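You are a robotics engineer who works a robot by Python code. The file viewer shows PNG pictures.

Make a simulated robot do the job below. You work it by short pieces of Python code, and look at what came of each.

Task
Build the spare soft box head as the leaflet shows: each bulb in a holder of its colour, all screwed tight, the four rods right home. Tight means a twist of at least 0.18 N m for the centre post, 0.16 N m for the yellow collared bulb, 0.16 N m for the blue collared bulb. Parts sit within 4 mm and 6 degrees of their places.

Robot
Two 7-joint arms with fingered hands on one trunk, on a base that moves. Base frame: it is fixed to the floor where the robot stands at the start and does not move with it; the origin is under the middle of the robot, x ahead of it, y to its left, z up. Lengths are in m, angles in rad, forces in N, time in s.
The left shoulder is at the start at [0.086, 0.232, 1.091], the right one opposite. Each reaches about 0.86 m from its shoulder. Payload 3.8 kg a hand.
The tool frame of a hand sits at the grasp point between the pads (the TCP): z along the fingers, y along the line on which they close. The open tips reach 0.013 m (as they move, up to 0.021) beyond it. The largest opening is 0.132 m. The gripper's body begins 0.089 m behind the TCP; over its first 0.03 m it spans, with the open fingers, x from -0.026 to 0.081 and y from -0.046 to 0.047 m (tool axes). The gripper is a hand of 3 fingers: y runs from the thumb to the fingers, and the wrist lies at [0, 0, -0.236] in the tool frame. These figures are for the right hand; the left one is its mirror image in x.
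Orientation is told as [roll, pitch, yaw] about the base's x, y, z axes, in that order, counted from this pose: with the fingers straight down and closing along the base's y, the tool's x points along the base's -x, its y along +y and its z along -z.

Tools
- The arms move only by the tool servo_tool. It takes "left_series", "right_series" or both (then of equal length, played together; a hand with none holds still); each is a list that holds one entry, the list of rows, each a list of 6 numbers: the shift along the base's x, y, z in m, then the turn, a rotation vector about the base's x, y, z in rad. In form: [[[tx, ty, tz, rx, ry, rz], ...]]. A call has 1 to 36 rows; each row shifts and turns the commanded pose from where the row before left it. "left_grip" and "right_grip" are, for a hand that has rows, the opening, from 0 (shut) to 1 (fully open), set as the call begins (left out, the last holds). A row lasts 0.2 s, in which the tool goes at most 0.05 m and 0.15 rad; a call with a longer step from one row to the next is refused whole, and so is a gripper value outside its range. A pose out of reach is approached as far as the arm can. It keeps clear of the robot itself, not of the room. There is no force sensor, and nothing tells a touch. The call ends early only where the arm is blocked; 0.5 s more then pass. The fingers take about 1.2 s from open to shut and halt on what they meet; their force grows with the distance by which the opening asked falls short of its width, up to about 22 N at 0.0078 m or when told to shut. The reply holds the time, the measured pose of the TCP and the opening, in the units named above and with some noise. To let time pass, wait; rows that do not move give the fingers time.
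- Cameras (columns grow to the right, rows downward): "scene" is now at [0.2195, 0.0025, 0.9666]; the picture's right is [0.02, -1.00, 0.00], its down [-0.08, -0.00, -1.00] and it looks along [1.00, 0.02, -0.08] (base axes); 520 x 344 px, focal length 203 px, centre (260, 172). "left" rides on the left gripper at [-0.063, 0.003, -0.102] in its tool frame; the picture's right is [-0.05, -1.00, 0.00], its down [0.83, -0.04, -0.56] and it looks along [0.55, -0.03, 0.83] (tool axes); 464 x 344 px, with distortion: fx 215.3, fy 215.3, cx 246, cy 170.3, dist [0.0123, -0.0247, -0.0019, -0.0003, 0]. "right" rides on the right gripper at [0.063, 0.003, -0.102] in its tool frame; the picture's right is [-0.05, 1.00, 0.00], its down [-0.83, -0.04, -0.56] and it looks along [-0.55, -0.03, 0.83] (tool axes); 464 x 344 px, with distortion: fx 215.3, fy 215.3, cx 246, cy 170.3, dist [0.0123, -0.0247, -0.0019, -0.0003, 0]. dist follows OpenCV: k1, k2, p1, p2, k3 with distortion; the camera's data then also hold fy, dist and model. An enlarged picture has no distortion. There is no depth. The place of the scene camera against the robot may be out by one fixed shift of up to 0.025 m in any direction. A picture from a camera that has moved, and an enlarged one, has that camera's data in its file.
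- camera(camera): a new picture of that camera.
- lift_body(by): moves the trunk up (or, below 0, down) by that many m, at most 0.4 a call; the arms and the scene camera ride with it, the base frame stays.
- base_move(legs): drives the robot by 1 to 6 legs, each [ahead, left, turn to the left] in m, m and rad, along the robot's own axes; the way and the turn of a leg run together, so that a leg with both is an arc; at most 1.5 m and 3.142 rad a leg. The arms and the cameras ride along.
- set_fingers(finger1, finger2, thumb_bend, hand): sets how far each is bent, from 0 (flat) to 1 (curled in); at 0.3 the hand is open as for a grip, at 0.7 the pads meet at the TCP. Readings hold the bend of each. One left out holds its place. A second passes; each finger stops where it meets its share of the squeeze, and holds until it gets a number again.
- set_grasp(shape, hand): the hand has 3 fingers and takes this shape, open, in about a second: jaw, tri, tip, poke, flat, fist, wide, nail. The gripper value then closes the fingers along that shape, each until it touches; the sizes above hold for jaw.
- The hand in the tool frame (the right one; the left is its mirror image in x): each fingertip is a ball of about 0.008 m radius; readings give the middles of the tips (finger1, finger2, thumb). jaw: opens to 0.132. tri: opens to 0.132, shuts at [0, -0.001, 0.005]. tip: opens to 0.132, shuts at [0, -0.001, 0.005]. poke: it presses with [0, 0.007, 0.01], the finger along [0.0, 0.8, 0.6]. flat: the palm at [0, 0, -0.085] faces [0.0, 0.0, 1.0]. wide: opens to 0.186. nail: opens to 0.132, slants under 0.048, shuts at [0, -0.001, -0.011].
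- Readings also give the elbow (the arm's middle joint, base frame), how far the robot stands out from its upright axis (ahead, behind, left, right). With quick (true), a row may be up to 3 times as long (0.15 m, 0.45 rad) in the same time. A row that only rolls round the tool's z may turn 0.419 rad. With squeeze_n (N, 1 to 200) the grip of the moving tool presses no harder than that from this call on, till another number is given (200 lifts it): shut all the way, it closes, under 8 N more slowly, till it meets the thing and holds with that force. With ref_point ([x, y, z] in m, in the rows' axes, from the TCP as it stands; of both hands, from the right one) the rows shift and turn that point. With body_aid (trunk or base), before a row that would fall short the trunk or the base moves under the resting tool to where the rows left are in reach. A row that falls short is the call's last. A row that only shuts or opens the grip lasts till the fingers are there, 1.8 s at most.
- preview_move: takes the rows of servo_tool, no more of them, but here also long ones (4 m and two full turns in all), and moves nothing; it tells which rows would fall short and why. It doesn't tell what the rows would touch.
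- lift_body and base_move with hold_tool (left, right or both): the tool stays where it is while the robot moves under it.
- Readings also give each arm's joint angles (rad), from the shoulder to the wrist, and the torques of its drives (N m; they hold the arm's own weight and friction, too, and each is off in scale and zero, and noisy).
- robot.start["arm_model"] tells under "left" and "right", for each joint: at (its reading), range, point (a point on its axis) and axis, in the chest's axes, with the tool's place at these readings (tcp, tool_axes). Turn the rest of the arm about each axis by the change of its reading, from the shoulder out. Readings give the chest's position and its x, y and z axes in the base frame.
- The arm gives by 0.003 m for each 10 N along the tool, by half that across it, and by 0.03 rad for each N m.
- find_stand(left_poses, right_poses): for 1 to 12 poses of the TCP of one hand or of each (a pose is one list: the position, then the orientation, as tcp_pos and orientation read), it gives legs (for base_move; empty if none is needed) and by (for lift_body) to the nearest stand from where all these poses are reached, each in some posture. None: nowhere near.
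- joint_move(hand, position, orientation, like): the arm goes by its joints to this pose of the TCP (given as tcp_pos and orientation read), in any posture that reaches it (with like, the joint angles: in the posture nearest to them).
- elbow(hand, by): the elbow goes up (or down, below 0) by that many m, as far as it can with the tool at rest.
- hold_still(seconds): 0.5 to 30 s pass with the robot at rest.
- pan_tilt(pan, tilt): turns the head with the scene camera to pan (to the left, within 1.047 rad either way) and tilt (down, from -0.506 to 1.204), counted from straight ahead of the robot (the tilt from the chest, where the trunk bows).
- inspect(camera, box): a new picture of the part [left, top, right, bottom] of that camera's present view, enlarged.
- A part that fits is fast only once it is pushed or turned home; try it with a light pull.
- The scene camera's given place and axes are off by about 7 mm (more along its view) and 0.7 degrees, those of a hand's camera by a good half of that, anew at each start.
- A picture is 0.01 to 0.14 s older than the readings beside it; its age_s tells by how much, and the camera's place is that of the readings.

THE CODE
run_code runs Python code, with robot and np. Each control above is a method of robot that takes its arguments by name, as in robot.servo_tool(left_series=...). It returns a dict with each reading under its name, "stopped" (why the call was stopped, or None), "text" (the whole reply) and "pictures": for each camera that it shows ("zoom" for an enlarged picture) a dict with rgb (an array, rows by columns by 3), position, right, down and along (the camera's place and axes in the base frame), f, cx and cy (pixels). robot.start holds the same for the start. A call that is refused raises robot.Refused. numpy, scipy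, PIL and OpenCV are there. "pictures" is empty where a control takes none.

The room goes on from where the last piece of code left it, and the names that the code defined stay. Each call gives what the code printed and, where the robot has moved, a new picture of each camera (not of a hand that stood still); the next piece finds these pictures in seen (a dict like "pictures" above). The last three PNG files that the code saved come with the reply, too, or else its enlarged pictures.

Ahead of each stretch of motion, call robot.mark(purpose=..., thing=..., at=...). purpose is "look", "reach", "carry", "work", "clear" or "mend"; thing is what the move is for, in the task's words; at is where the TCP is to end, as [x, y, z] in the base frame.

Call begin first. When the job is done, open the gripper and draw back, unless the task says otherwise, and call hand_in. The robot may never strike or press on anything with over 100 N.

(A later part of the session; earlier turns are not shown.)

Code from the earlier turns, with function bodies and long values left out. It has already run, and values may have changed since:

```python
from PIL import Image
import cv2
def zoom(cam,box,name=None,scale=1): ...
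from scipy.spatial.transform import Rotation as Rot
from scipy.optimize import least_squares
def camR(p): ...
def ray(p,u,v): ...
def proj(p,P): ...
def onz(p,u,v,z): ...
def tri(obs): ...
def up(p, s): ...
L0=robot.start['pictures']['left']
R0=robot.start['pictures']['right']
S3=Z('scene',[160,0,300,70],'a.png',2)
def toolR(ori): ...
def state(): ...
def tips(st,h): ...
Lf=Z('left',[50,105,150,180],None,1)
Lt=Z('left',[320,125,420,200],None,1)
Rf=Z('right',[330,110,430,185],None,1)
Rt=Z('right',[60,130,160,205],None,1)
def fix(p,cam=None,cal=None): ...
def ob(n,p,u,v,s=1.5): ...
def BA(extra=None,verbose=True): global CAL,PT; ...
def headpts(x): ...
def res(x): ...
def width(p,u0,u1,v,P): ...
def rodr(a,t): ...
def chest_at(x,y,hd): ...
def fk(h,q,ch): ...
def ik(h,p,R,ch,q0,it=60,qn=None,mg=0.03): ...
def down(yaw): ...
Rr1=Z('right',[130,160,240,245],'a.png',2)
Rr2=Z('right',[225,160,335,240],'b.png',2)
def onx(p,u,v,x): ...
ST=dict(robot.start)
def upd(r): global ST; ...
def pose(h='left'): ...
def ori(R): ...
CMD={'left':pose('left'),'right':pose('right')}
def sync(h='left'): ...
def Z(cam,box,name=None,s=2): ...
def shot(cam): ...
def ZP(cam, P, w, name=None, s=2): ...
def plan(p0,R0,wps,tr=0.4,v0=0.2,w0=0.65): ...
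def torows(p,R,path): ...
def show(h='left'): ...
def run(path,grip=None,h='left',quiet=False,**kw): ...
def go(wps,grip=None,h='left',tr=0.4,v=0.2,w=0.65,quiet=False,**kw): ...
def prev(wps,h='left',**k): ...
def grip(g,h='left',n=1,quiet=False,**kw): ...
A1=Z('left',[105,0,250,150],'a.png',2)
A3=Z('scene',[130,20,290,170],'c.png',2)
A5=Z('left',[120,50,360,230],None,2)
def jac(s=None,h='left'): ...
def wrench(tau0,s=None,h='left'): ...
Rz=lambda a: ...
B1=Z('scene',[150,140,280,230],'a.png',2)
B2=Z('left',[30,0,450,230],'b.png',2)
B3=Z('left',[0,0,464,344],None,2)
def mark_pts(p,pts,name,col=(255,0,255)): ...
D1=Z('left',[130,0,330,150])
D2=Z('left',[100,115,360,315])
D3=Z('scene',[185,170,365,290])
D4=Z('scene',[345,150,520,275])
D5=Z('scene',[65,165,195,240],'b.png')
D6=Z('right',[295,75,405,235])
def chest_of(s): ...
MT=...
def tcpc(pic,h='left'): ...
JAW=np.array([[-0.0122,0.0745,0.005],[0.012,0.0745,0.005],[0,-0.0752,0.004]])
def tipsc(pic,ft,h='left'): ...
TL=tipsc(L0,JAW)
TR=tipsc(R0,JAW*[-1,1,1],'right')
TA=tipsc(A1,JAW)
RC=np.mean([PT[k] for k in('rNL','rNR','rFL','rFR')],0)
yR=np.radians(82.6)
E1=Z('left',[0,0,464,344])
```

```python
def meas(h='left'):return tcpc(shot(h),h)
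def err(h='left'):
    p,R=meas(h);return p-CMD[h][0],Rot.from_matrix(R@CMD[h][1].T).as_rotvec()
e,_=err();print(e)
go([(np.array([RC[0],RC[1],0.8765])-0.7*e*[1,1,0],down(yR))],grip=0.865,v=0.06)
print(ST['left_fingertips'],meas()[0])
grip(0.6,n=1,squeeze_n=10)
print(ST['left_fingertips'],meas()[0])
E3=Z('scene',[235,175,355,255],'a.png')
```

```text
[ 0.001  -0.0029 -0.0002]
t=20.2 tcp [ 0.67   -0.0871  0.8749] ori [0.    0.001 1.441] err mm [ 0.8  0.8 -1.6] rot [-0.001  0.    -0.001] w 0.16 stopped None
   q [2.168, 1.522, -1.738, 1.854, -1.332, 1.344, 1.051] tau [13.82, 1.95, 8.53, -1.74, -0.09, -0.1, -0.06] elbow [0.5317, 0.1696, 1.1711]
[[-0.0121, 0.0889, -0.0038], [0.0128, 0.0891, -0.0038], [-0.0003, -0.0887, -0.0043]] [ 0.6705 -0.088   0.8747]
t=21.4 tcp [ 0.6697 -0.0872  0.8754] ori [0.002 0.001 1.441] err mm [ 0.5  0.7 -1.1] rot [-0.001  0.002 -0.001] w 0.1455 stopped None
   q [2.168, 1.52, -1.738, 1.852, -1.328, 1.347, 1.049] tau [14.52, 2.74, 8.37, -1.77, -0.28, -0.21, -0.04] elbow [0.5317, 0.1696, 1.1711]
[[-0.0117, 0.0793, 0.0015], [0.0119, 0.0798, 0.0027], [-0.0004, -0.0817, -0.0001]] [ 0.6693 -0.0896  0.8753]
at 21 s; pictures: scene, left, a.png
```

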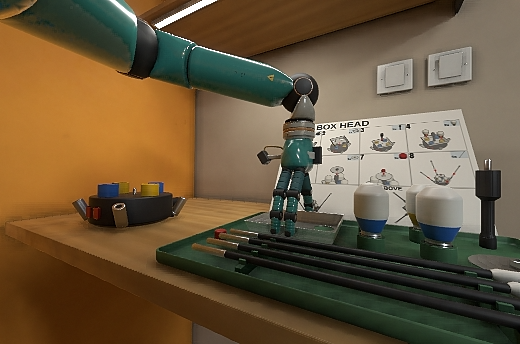

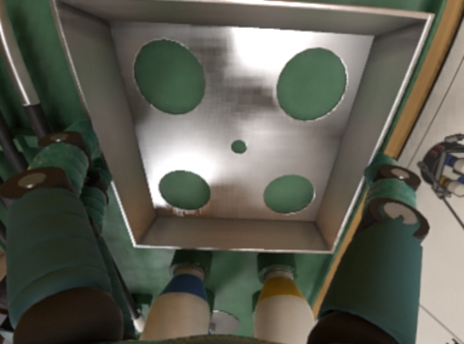

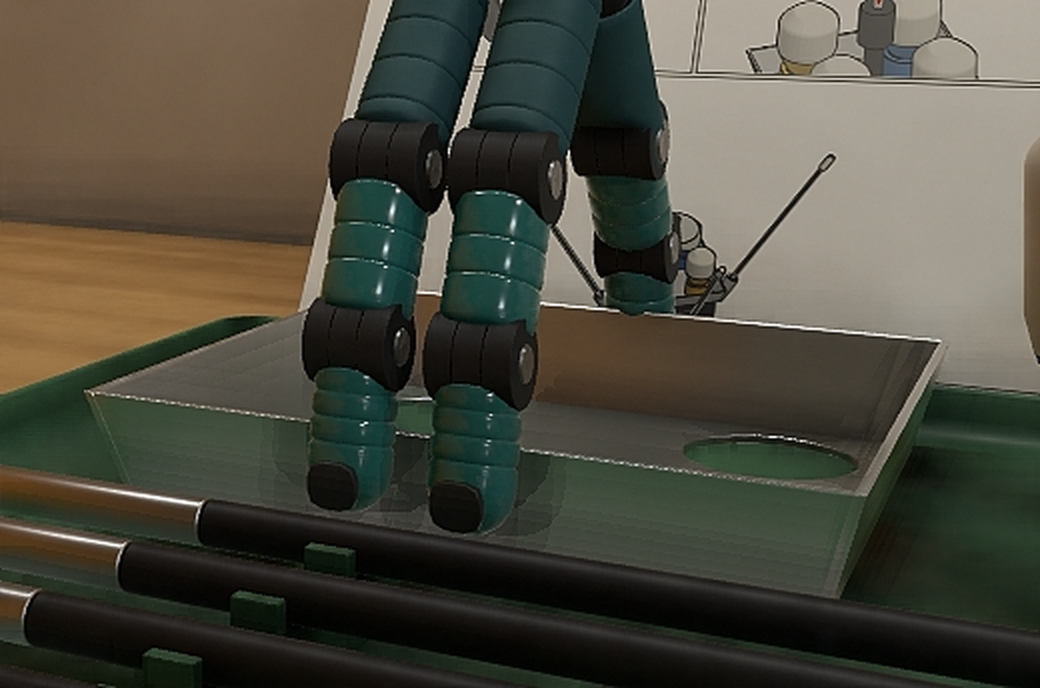

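```python
def meas(h='left'):
    p1,R1_=tcpc(shot(h),h);p2,R2_=pose(h)
    return (p1+p2)/2,Rot.from_matrix([R1_,R2_]).mean().as_matrix()
_Z0=Z
def fuse(z):
    if z['cam']!='scene':
        h=z['cam'];p,R=meas(h);Rc=R@MT[h][1]
        z.update(position=p+R@MT[h][0],right=Rc[:,0],down=Rc[:,1],along=Rc[:,2],tcp=p,tR=R)
    return z
def Z(cam,box,name=None,s=2):return fuse(_Z0(cam,box,name,s))
E4=Z('left',[0,0,464,344])
HC=np.array([0.6303,0.2873]);yH=np.radians(39.0)
p,R=CMD['left']
robot.mark(purpose='carry',thing='reflector',at=[0.6303,0.2873,0.93])
go([(p+[0,0.003,0.04],R)],v=0.1)
E5=Z('left',[0,0,464,344],'a.png');print(ST['left_fingertips'])
```

```text
t=22.8 tcp [ 0.6685 -0.0846  0.9148] ori [0.    0.001 1.441] err mm [-0.7  0.3 -1.7] rot [-0.001  0.    -0.001] w 0.1449 stopped None
   q [2.224, 1.546, -1.689, 1.84, -1.286, 1.445, 1.035] tau [14.98, 1.07, 9.19, -2.63, 0.0, 0.06, -0.08] elbow [0.5255, 0.1786, 1.1815]
[[-0.0117, 0.0793, 0.0015], [0.0119, 0.0798, 0.0027], [-0.0004, -0.0817, -0.0001]]
at 23 s; pictures: scene, left, a.png
```

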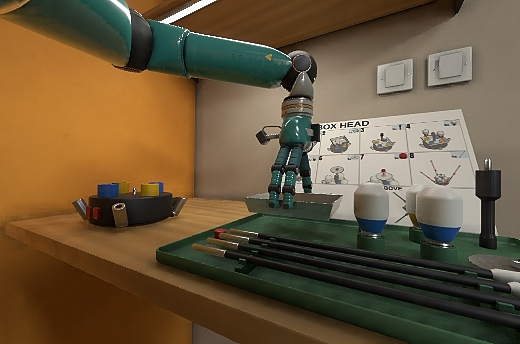

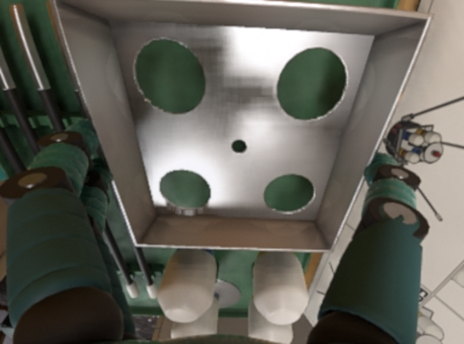

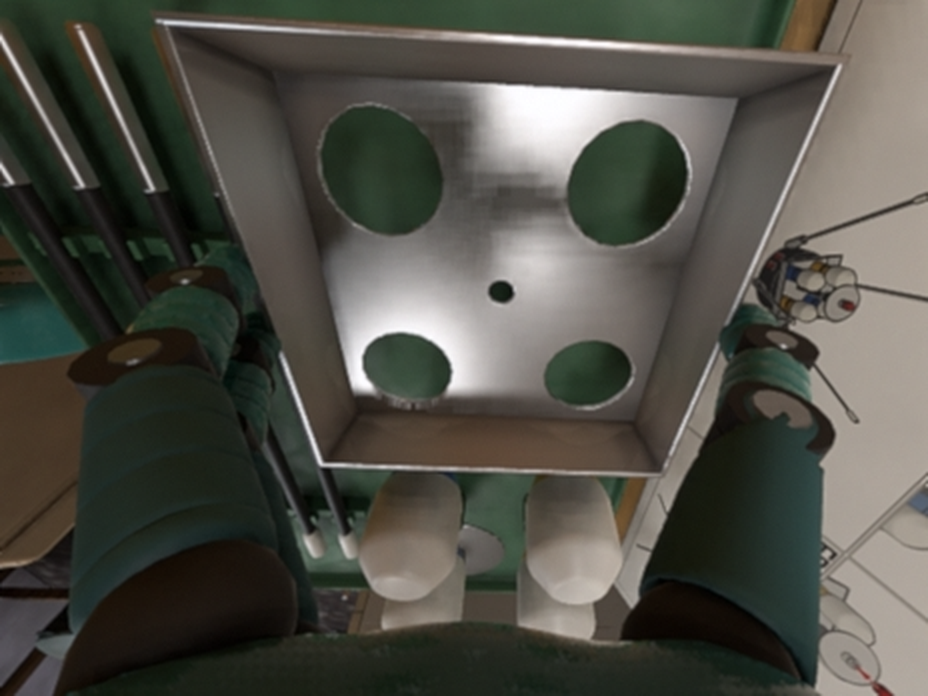

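```python
def intool(z):
    # calibrated camera, expressed in the tool frame
    q=fix(z);p,R=z['tcp'],z['tR'];q=dict(q)
    q.update(position=(q['position']-p)@R,right=q['right']@R,down=q['down']@R,along=q['along']@R);return q
def pnp(q,P,uv,x0):
    def res(x):return (proj(q,np.array(P)@Rot.from_rotvec(x[3:]).as_matrix().T+x[:3])-np.array(uv)).ravel()
    s=least_squares(res,x0,x_scale=0.01);return s.x,s.fun.round(1)
a=0.0738
xr,f=pnp(intool(E5),[(-a,a,0),(-a,-a,0),(a,a,0),(a,-a,0),(0,0,0.0232)],[(157,19),(843,60),(321,464),(665,473),(501,292)],np.zeros(6));print(xr,f)
Rg=down(yH)@Rot.from_rotvec(xr[3:]).as_matrix().T
cen=xr[:3]+Rot.from_rotvec(xr[3:]).apply([0,0,0.0232]);print(cen,ori(Rg))
pg=np.r_[HC,0.955]-Rg@cen;print(pg)
go([((0.655,0.03,0.975),down(np.radians(68))),(pg+[0,-0.03,0.003],Rg),(pg,Rg,0.1)],v=0.22)
F1=Z('left',[0,0,464,344],'a.png')
F2=Z('scene',[65,145,195,230],'b.png')
```

```text
[ 0.002  -0.0009 -0.0027 -0.0042 -0.0076 -0.0051] [ 0.  -0.7 -0.2 -0.6  2.1  0.6 -2.2  0.7  0.4  1.3]
[ 0.0018 -0.0008  0.0205] [-0.0042  0.0076  0.6756]
[0.6312 0.2892 0.9754]
t=25.5 tcp [0.6302 0.2894 0.9757] ori [-0.005  0.008  0.672] err mm [-1.   0.2  0.3] rot [-0.001 -0.    -0.004] w 0.1443 stopped None
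   q [2.231, 2.302, -1.613, 1.581, -1.381, 1.785, -0.691] tau [0.87, -3.09, 9.43, -0.71, -0.12, -0.13, -0.03] elbow [0.3437, 0.322, 1.1419]
at 26 s; pictures: scene, left, a.png, b.png
```

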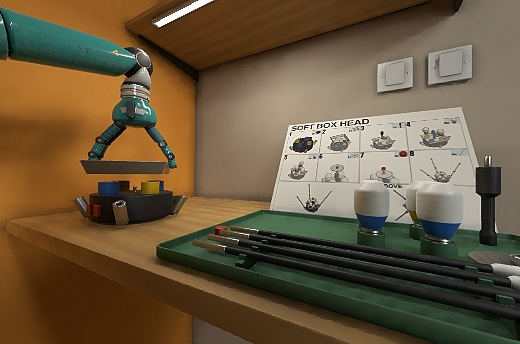

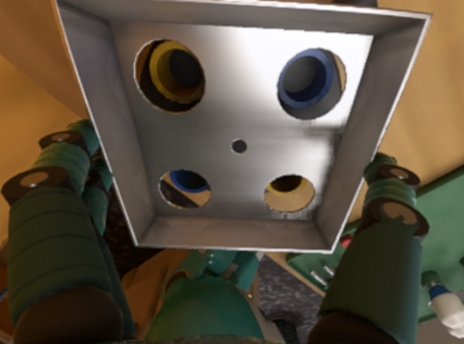

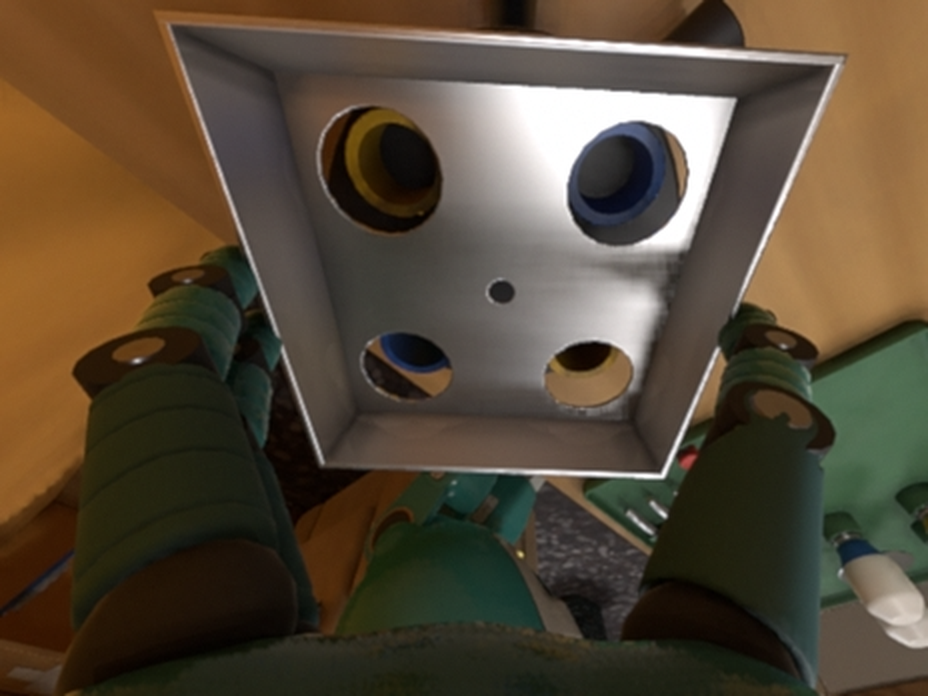

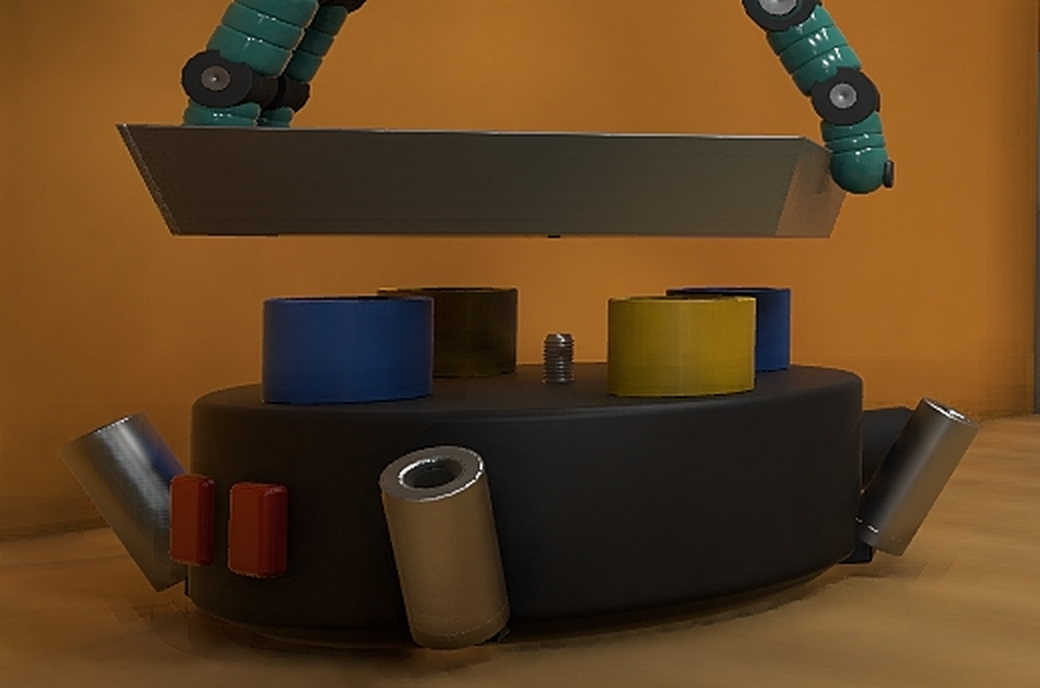

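```python
p,R=CMD['left']
go([(p+[0,0,-0.0145],R)],v=0.05)
F3=Z('left',[115,20,365,225],'a.png')
F4=Z('scene',[65,145,195,230],'b.png')
```

```text
t=26.5 tcp [0.63   0.2899 0.9602] ori [-0.005  0.006  0.672] err mm [-1.2  0.7 -0.7] rot [ 0.    -0.002 -0.004] w 0.1443 stopped None
   q [2.217, 2.307, -1.649, 1.595, -1.379, 1.735, -0.693] tau [0.97, -2.51, 9.46, -0.9, -0.04, -0.17, -0.11] elbow [0.3371, 0.3227, 1.1437]
at 27 s; pictures: scene, left, a.png, b.png
```

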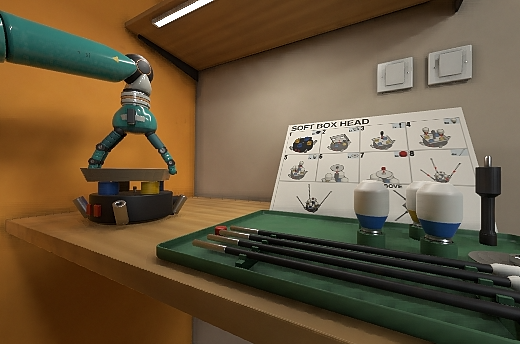

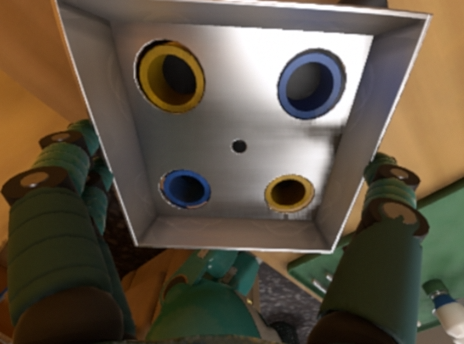

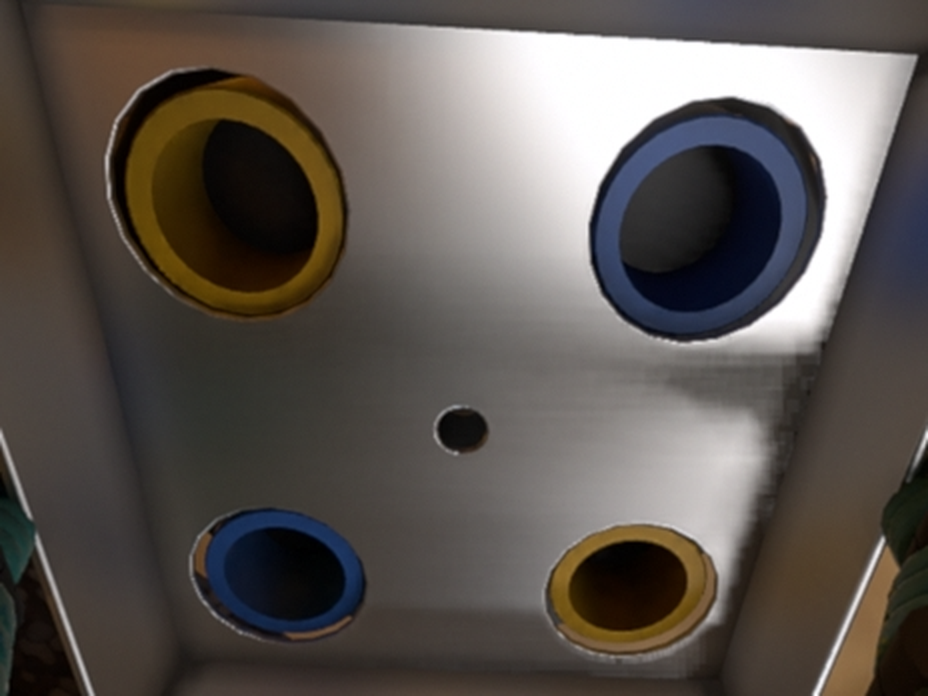

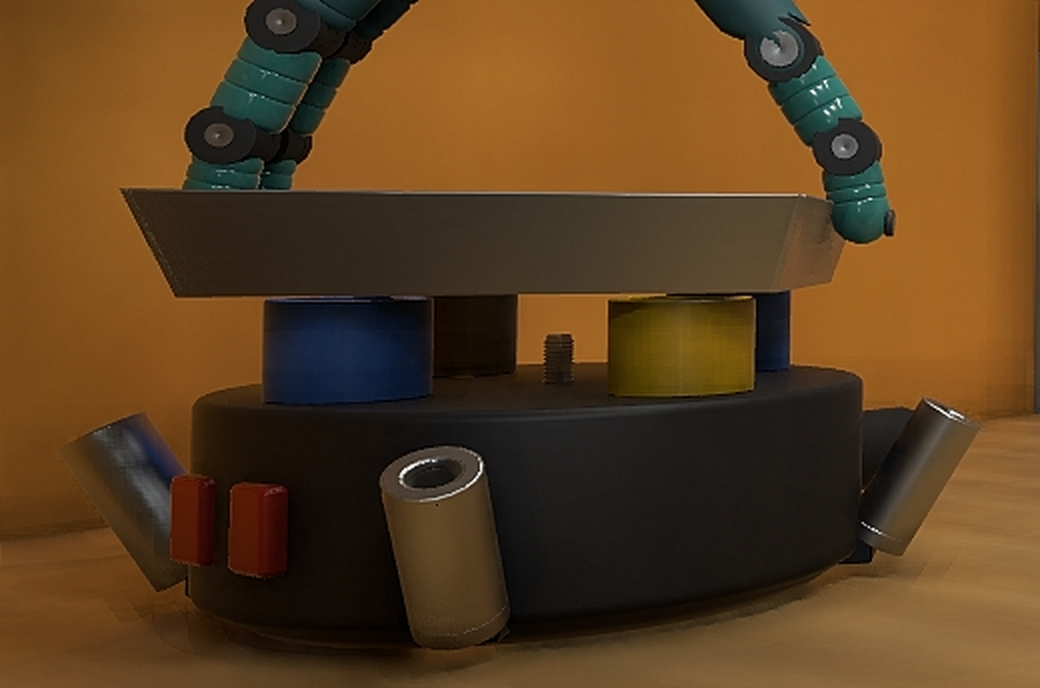

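```python
from scipy.ndimage import map_coordinates,gaussian_filter
def circ(c,n,r,N=72,a0=0,a1=2*np.pi):
    n=np.array(n,float)/np.linalg.norm(n);e1=np.cross(n,[0,1,0] if abs(n[1])<0.9 else [1,0,0]);e1/=np.linalg.norm(e1);e2=np.cross(n,e1)
    t=np.linspace(a0,a1,N,endpoint=False)[:,None];return np.array(c)+r*(np.cos(t)*e1+np.sin(t)*e2)
def bbox(q,P):
    u=proj(q,P);return np.array([u[:,0].min(),u[:,0].max(),u[:,1].min(),u[:,1].max()])
def edgefit(pics,model,x0,sig,search=(8,5,3),blur=1.2,name=None,thr=2.0):
    # model(x,k) -> list of 3D polylines for picture k; edges are searched along the normals
    x=np.array(x0,float);x0=x.copy();ims=[gaussian_filter(q['rgb'].astype(float),(blur,blur,0)) for q in pics]
    def pts(x,k):
        U=[];N=[]
        for P in model(x,k):
            u=proj(pics[k],P);t=np.gradient(u,axis=0);t/=np.linalg.norm(t,axis=1)[:,None]+1e-9;U.append(u);N.append(t[:,::-1]*[1,-1])
        return np.vstack(U),np.vstack(N)
    for S in search:
        D=[]
        for k,im in enumerate(ims):
            u,n=pts(x,k);s=np.arange(-S-1,S+1.01,0.25);g=u[:,None]+n[:,None]*s[None,:,None]
            v=np.stack([map_coordinates(im[...,c],[g[...,1],g[...,0]],order=1,mode='nearest') for c in range(3)],-1)
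            gr=np.linalg.norm(v[:,8:]-v[:,:-8],axis=-1)/2;sc=s[4:-4];j=np.argmax(gr*np.exp(-0.5*(sc/S/1.2)**2),1);m=gr[np.arange(len(j)),j]
            ok=(m>thr)&(j>0)&(j<len(sc)-1)&(u[:,0]>3)&(u[:,1]>3)&(u[:,0]<im.shape[1]-3)&(u[:,1]<im.shape[0]-3)
            D.append((u+n*sc[j][:,None],n,ok))
        def res(x):return np.concatenate([(((pts(x,k)[0]-e)*n).sum(1)*ok) for k,(e,n,ok) in enumerate(D)]+[(x-x0)/np.array(sig)])
        sol=least_squares(res,x,x_scale=np.array(sig),loss='cauchy',f_scale=1.0);x=sol.x
    if name:
        out=[]
        for k,q in enumerate(pics):
            im=q['rgb'].copy()
            for u in pts(x,k)[0]:
                if np.all(np.abs(u)<5000):cv2.circle(im,(int(round(u[0])),int(round(u[1]))),1,(255,0,255),-1)
            out.append(im)
        H=max(o.shape[0] for o in out);Image.fromarray(np.hstack([np.pad(o,((0,H-o.shape[0]),(0,0),(0,0))) for o in out])).save(name)
    return x,np.median(np.abs(sol.fun))
f3=fix(F3)
def four(x):return [np.array([x[0]+x[4]*np.cos(x[3]+np.pi/4+k*np.pi/2),x[1]+x[4]*np.sin(x[3]+np.pi/4+k*np.pi/2),x[2]]) for k in range(4)]
def bfit(bbs,x0):
    def res(x):
        x=np.r_[x[:4],0.055,x[4]];return np.concatenate([bbox(f3,circ(c,[0,0,1],x[5]))-b for c,b in zip(four(x),bbs)])
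    s=least_squares(res,x0,x_scale=0.01);return s.x,np.abs(s.fun).max()
xh,_=bfit([(106,349,67,322),(190,368,507,643),(545,719,523,659),(589,826,97,343)],[0.63,0.287,0.94,yH,0.019]);print(xh,_)
xo,_=bfit([(125,341,86,316),(206,365,510,632),(550,706,525,645),(596,807,114,334)],[0.63,0.287,0.935,yH,0.018]);print(xo,_)
x,m=edgefit([f3],lambda x,k:[circ(c,[0,0,1],r) for c in four(np.r_[x[:4],0.055]) for r in x[4:6]],np.r_[xo,0.0135],[.002,.002,.002,.02,.001,.001],search=(5,3),name='a.png');print(x,m)
print('offset mm',(xo-xh)[:3]*1e3,'yaw',(xo-xh)[3])
```

```text
[0.6306 0.2879 0.9403 0.6752 0.0192] 4.070143406235388
[0.6297 0.2872 0.9371 0.6788 0.0177] 1.6167094514910332
[0.6296 0.2872 0.9368 0.6788 0.0176 0.0135] 0.29275095235563964
offset mm [-0.8421 -0.7306 -3.2368] yaw 0.0035848225837730174
at 27 s; pictures: a.png
```

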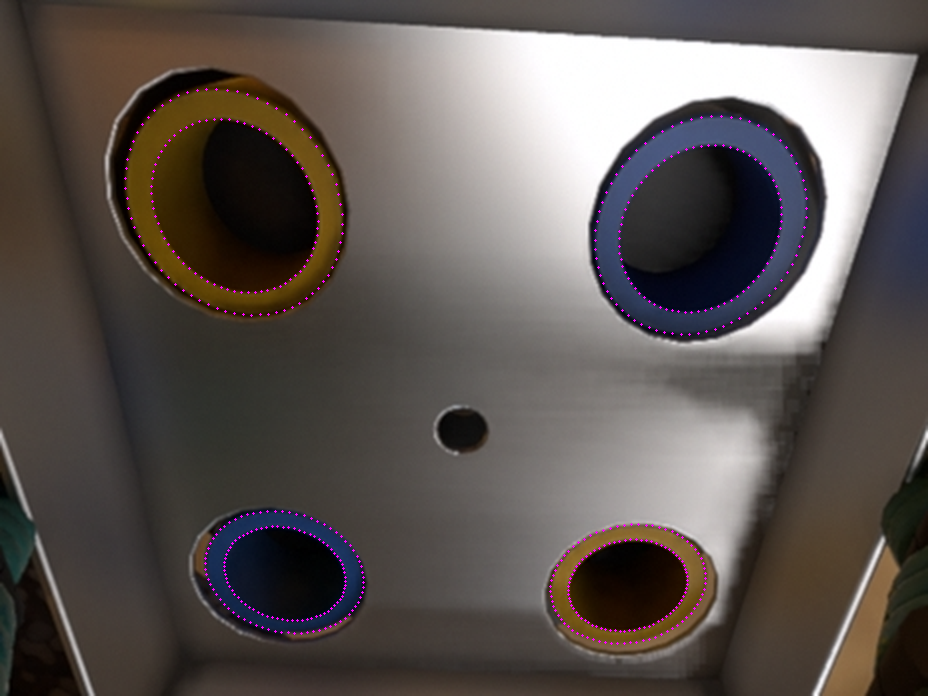

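```python
tau0=np.array(ST['left_joint torques'])
p,R=CMD['left'];p1=p+[-0.0008,-0.0007,0];R1_=Rz(0.003)@R
go([(p1+[0,0,-0.0005],R1_,0.01),(p1+[0,0,-0.008],None,0.03)],tr=0.2)
w=wrench(tau0);print(w)
F5=Z('left',[115,20,365,225],'a.png')
F6=Z('scene',[65,145,195,230],'b.png')
```

```text
t=27.4 tcp [0.6315 0.2879 0.9519] ori [-0.005  0.006  0.672] err mm [ 1.1 -0.6 -1. ] rot [ 0.    -0.002 -0.007] w 0.1443 stopped None
   q [2.21, 2.313, -1.667, 1.611, -1.375, 1.71, -0.688] tau [0.61, -2.38, 9.36, -0.93, -0.03, -0.14, -0.03] elbow [0.3388, 0.3242, 1.1445]
[-0.19 -0.04 -0.39 -0.   -0.01  0.08]
at 27 s; pictures: scene, left, a.png, b.png
```

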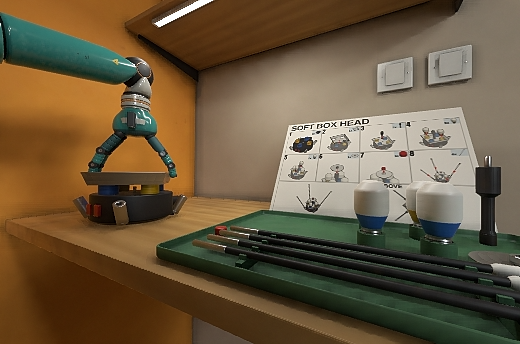

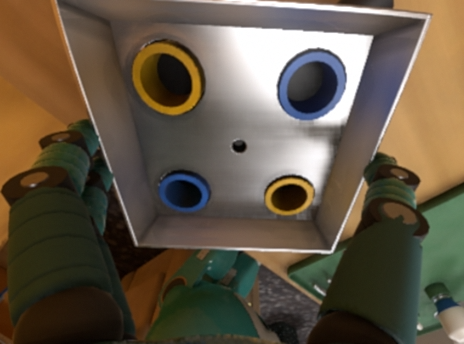

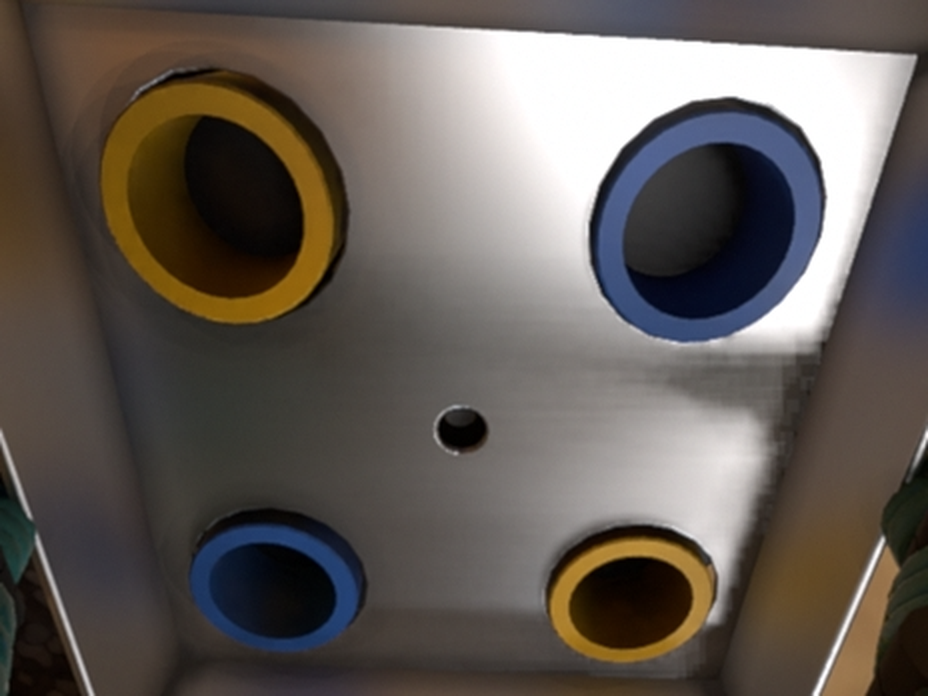

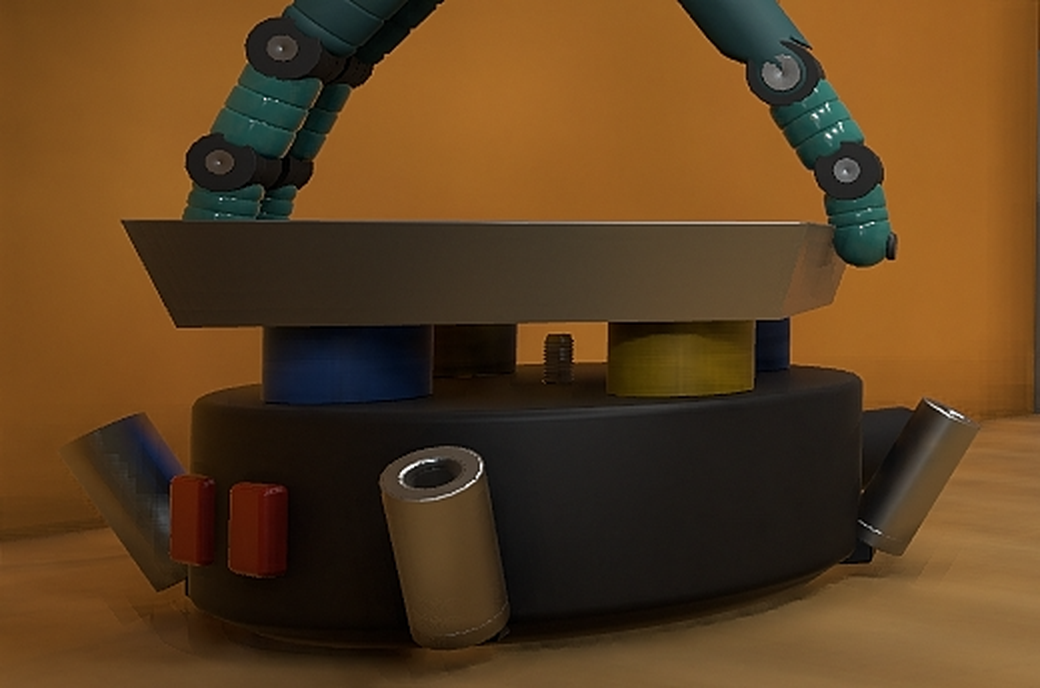

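```python
p,R=CMD['left']
go([(p+[-0.0004,0,-0.0195],R)],v=0.035)
print(wrench(tau0))
F7=Z('left',[115,20,365,225],'a.png')
F8=Z('scene',[65,145,195,230],'b.png')
```

```text
t=28.8 tcp [0.6304 0.2888 0.9329] ori [-0.005  0.006  0.672] err mm [ 0.4  0.3 -0.5] rot [ 0.    -0.002 -0.007] w 0.1453 stopped None
   q [2.192, 2.321, -1.716, 1.63, -1.372, 1.644, -0.689] tau [0.11, -3.06, 8.92, -1.28, -0.14, 0.02, -0.02] elbow [0.3348, 0.3253, 1.1405]
[ 0.38  0.37 -1.11  0.04  0.25  0.09]
at 29 s; pictures: scene, left, a.png, b.png
```

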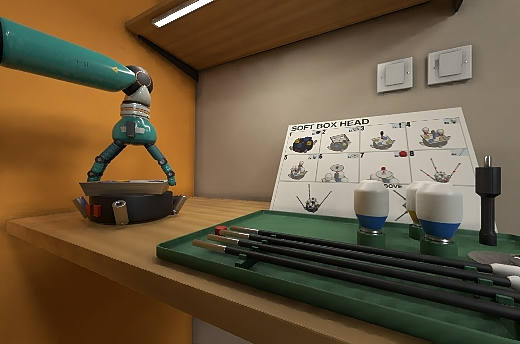

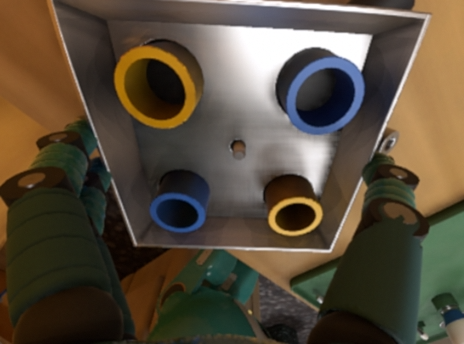

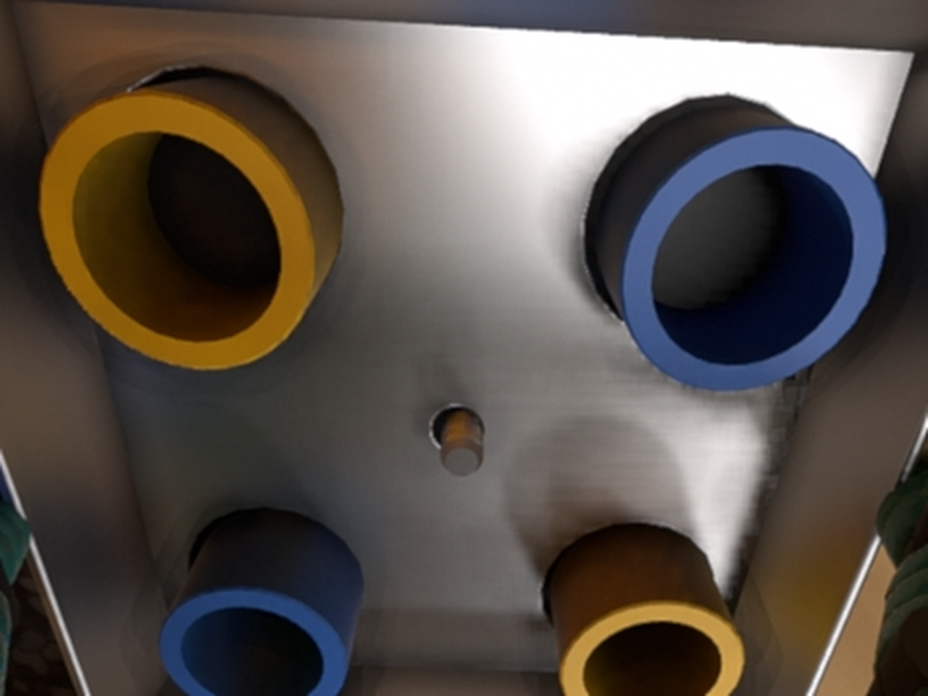

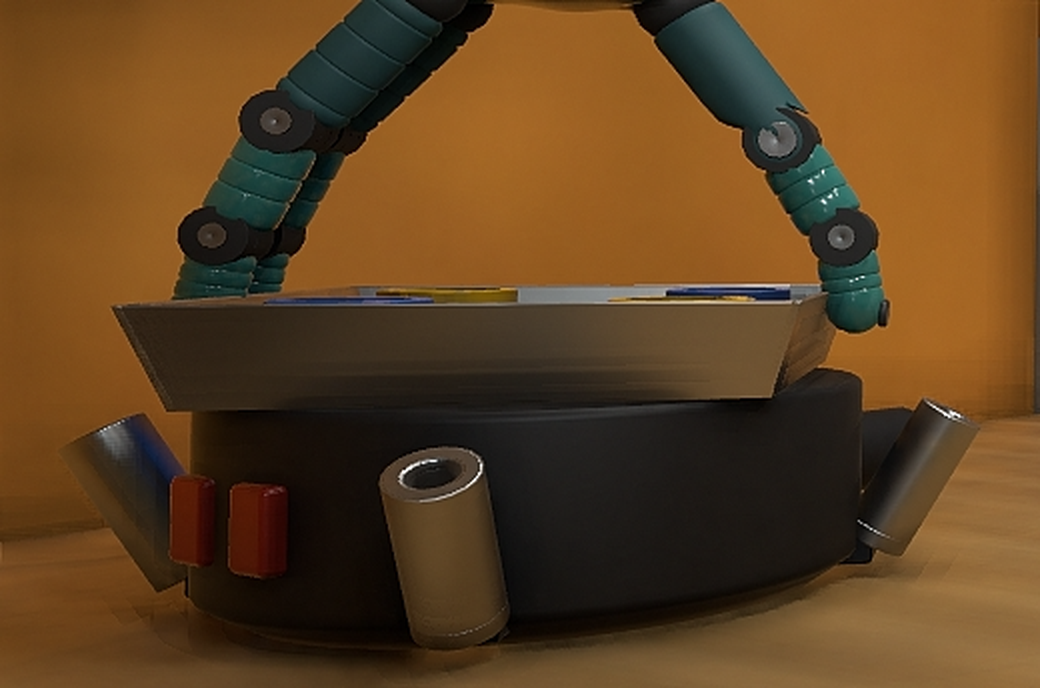

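```python
def zat(q,u,v,P):
    # height at which the ray passes the vertical line through P
    o,d=ray(q,u,v);t=((P[:2]-o[:2])@d[:2])/(d[:2]@d[:2]);return o[2]+t*d[2]
def hw(q,u0,u1,v,P):
    a=ray(q,u0,v)[1][:2];b=ray(q,u1,v)[1][:2];ang=np.arccos(a@b/np.linalg.norm(a)/np.linalg.norm(b));return 2*np.linalg.norm((P-q['position'])[:2])*np.sin(ang/2)
d4=fix(D4);PP=PT['posttip']
print('post z',[round(zat(d4,864,v,PP),4) for v in(45,104,248,268,470,527)],'w',hw(d4,794,934,150,PP),hw(d4,826,901,350,PP),hw(d4,815,914,500,PP),hw(d4,843,883,70,PP))
PB=np.array([0.608,-0.277,0.946])
print('bulb z',[round(zat(d4,596,v,PB),4) for v in(197,250,372,400,478,510)],'w',hw(d4,466,727,300,PB),hw(d4,519,668,495,PB),hw(d4,490,697,540,PB))
robot.mark(purpose='clear',thing='reflector',at=[0.63,0.288,0.99])
grip(0.92,n=1,quiet=True)
p,R=CMD['left']
go([(p+[0,0,0.045],R)],v=0.15)
G1_=Z('left',[80,0,400,235],'a.png')
prev([((0.64,0.15,1.03),down(np.radians(55))),((PP[0]-0.01,PP[1]+0.03,1.03),down(np.radians(110))),((PP[0],PP[1],1.015),None),((PP[0],PP[1],0.963),None)])
```

```text
post z [np.float64(0.9851), np.float64(0.9691), np.float64(0.9301), np.float64(0.9247), np.float64(0.8703), np.float64(0.855)] w 0.02522415508206928 0.013491915161452468 0.017774622487229715 0.007214039280300686
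bulb z [np.float64(0.9454), np.float64(0.9332), np.float64(0.9051), np.float64(0.8986), np.float64(0.8807), np.float64(0.8734)] w 0.04517728054909693 0.02578883345951297 0.03582403605204018
t=31.0 tcp [0.6303 0.2885 0.9784] ori [-0.005  0.006  0.672] err mm [ 0.3 -0.  -0. ] rot [ 0.    -0.002 -0.007] w 0.1704 stopped None
   q [2.232, 2.299, -1.613, 1.578, -1.384, 1.789, -0.689] tau [0.45, -4.14, 8.53, -1.21, -0.03, 0.0, -0.12] elbow [0.3418, 0.3235, 1.1429]
every row is in reach
left fingertips at the last pose, as now bent (base frame): [[0.596, -0.387, 0.971], [0.604, -0.409, 0.971], [0.778, -0.334, 0.971]]
at 31 s; pictures: scene, left, a.png
```

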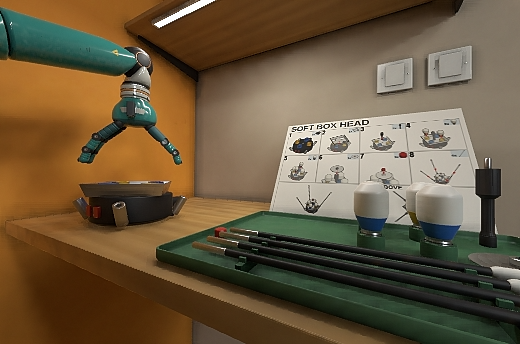

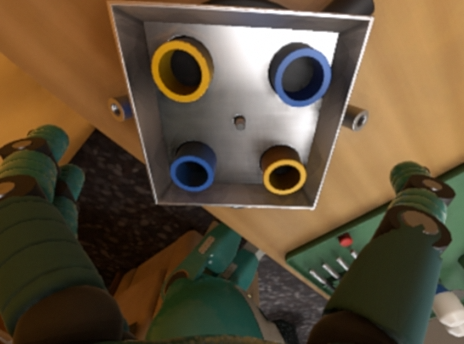

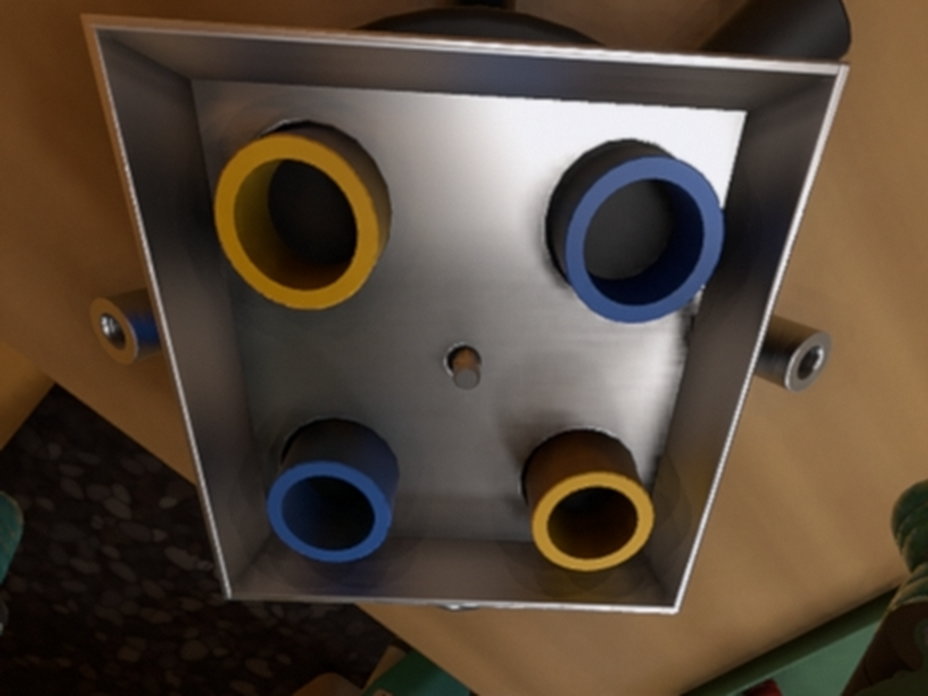

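```python
def holders(pic,x0=None,name=None):
    q=fix(pic);x0=np.r_[HC,0.936,yH] if x0 is None else x0
    return edgefit([q],lambda x,k:[circ(c,[0,0,1],r) for c in four(np.r_[x[:4],0.055]) for r in (0.0176,0.0135)],x0,[.003,.003,.003,.03],search=(10,6,3),name=name)
print(holders(G1_),holders(F7),holders(F5),holders(F3))
robot.mark(purpose='reach',thing='centre post',at=[float(PP[0]),float(PP[1]),0.955])
go([((0.64,0.15,1.03),down(np.radians(55))),((PP[0]-0.01,PP[1]+0.03,1.035),down(np.radians(110))),((PP[0],PP[1],1.01),None,0.12)],grip=0.32,v=0.24)
print(ST['left_fingertips'])
H2=ZP('left',PP-[0,0,0.05],200);mark_pts(H2,{'tip':PP,'foot':PP-[0,0,0.13]},'a.png')
H3=Z('scene',[400,85,520,260],'b.png')
```

```text
(array([0.63  , 0.2866, 0.9371, 0.6779]), np.float64(0.2622561132971732)) (array([0.6305, 0.2866, 0.9366, 0.6777]), np.float64(0.27139965742380656)) (array([0.6309, 0.2871, 0.936 , 0.6781]), np.float64(0.2728687131417781)) (array([0.6296, 0.2872, 0.9368, 0.6788]), np.float64(0.2685089417017893))
t=34.9 tcp [ 0.6874 -0.3664  1.0085] ori [-0.001  0.     1.912] err mm [-0.8  0.4 -1.5] rot [ 0.    -0.001 -0.008] w 0.0593 stopped None
   q [2.339, 0.632, -1.518, 0.819, -1.237, 1.719, 1.487] tau [22.52, 5.71, 5.8, -2.14, -0.1, -0.16, -0.08] elbow [0.5423, -0.1093, 1.1936]
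[[-0.0123, 0.0371, 0.0043], [0.012, 0.0379, 0.0043], [-0.0004, -0.0393, 0.0044]]
at 35 s; pictures: scene, left, a.png, b.png
```

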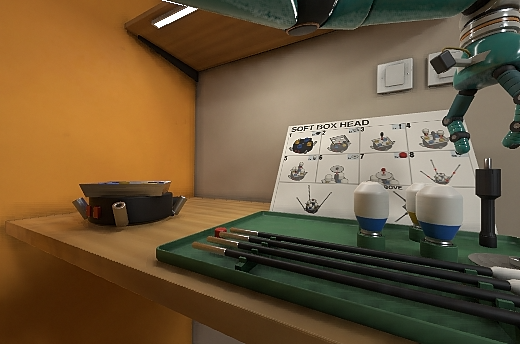

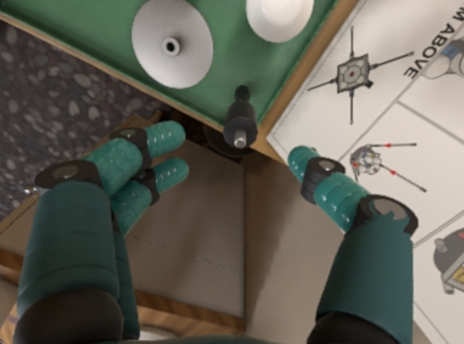

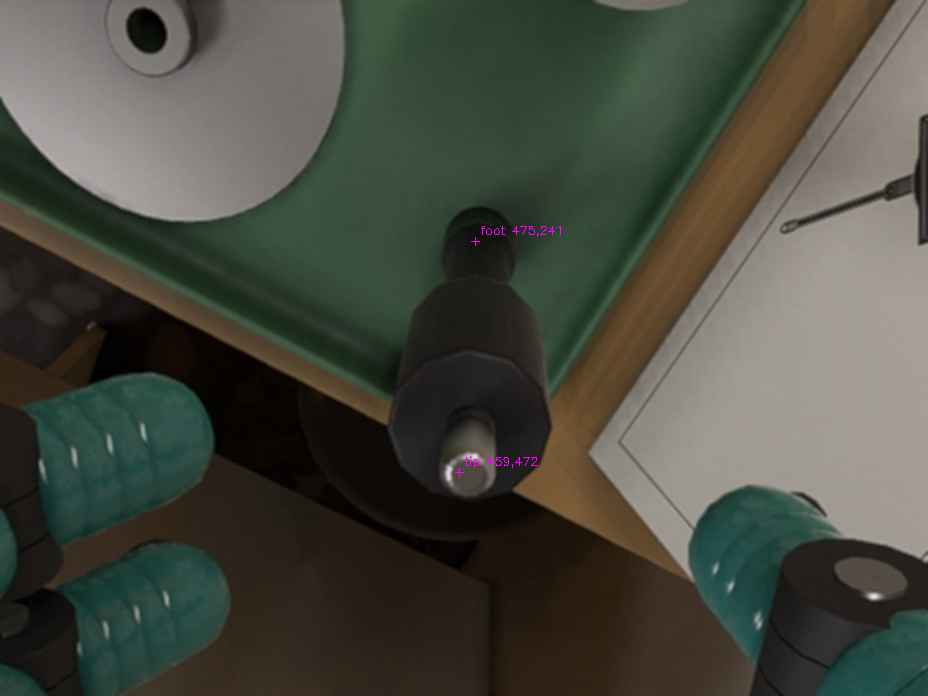

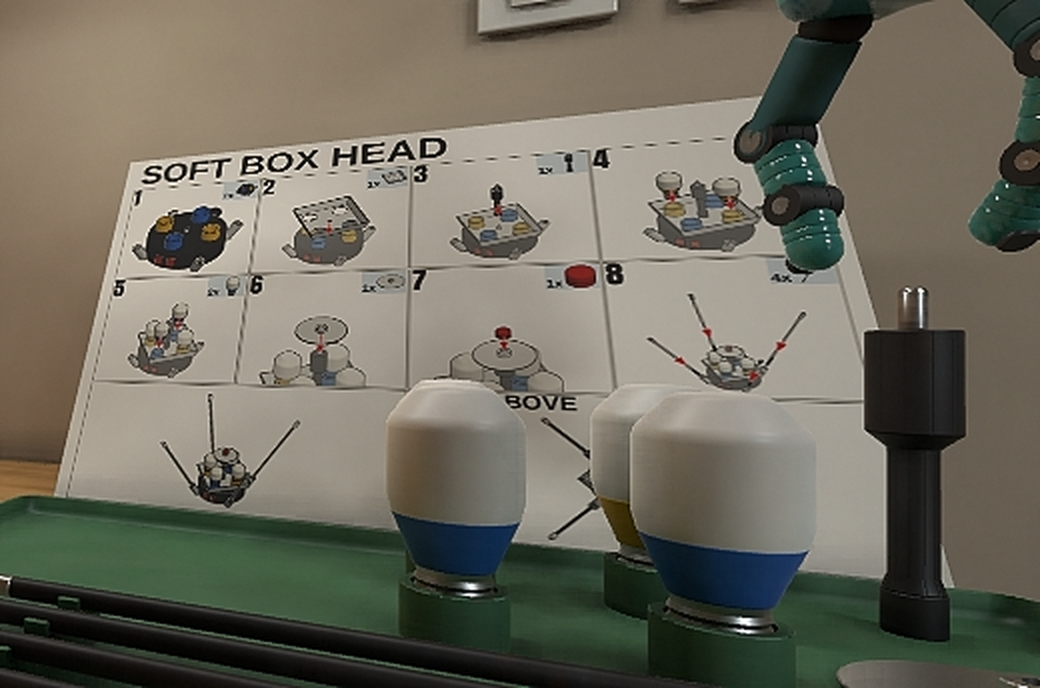

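```python
H4=Z('left',[110,0,330,110],'b.png')
h2=fix(H2);Pt=onz(h2,467,474,0.985);Ph=onz(h2,470,426,0.969);print(Pt,Ph,onz(h2,479,242,0.855))
PPc=(Pt+Ph)/2
p,R=CMD['left'];pm,Rm=meas();e=pm-p;print(e)
tg=np.r_[PPc[:2],0.956]-R@np.array([0,0.0015,0])-0.5*e*[1,1,0]
go([(tg,R)],grip=0.21,v=0.1)
print(ST['left_fingertips'])
H5=Z('left',[150,90,330,225],'a.png')
```

```text
[ 0.6893 -0.3665  0.985 ] [ 0.6893 -0.3661  0.969 ] [ 0.6892 -0.3665  0.855 ]
[ 0.0001 -0.0002 -0.0022]
t=36.3 tcp [ 0.6908 -0.3657  0.9555] ori [-0.001  0.     1.912] err mm [ 0.1  0.  -0.5] rot [ 0.    -0.001 -0.008] w 0.0384 stopped None
   q [2.258, 0.66, -1.531, 0.923, -1.265, 1.621, 1.532] tau [23.69, 6.84, 6.73, -2.21, -0.02, -0.04, -0.06] elbow [0.5557, -0.1, 1.1679]
[[-0.0113, 0.0269, 0.005], [0.0123, 0.0276, 0.0043], [0.0003, -0.0264, 0.004]]
at 36 s; pictures: scene, left, b.png, a.png
```

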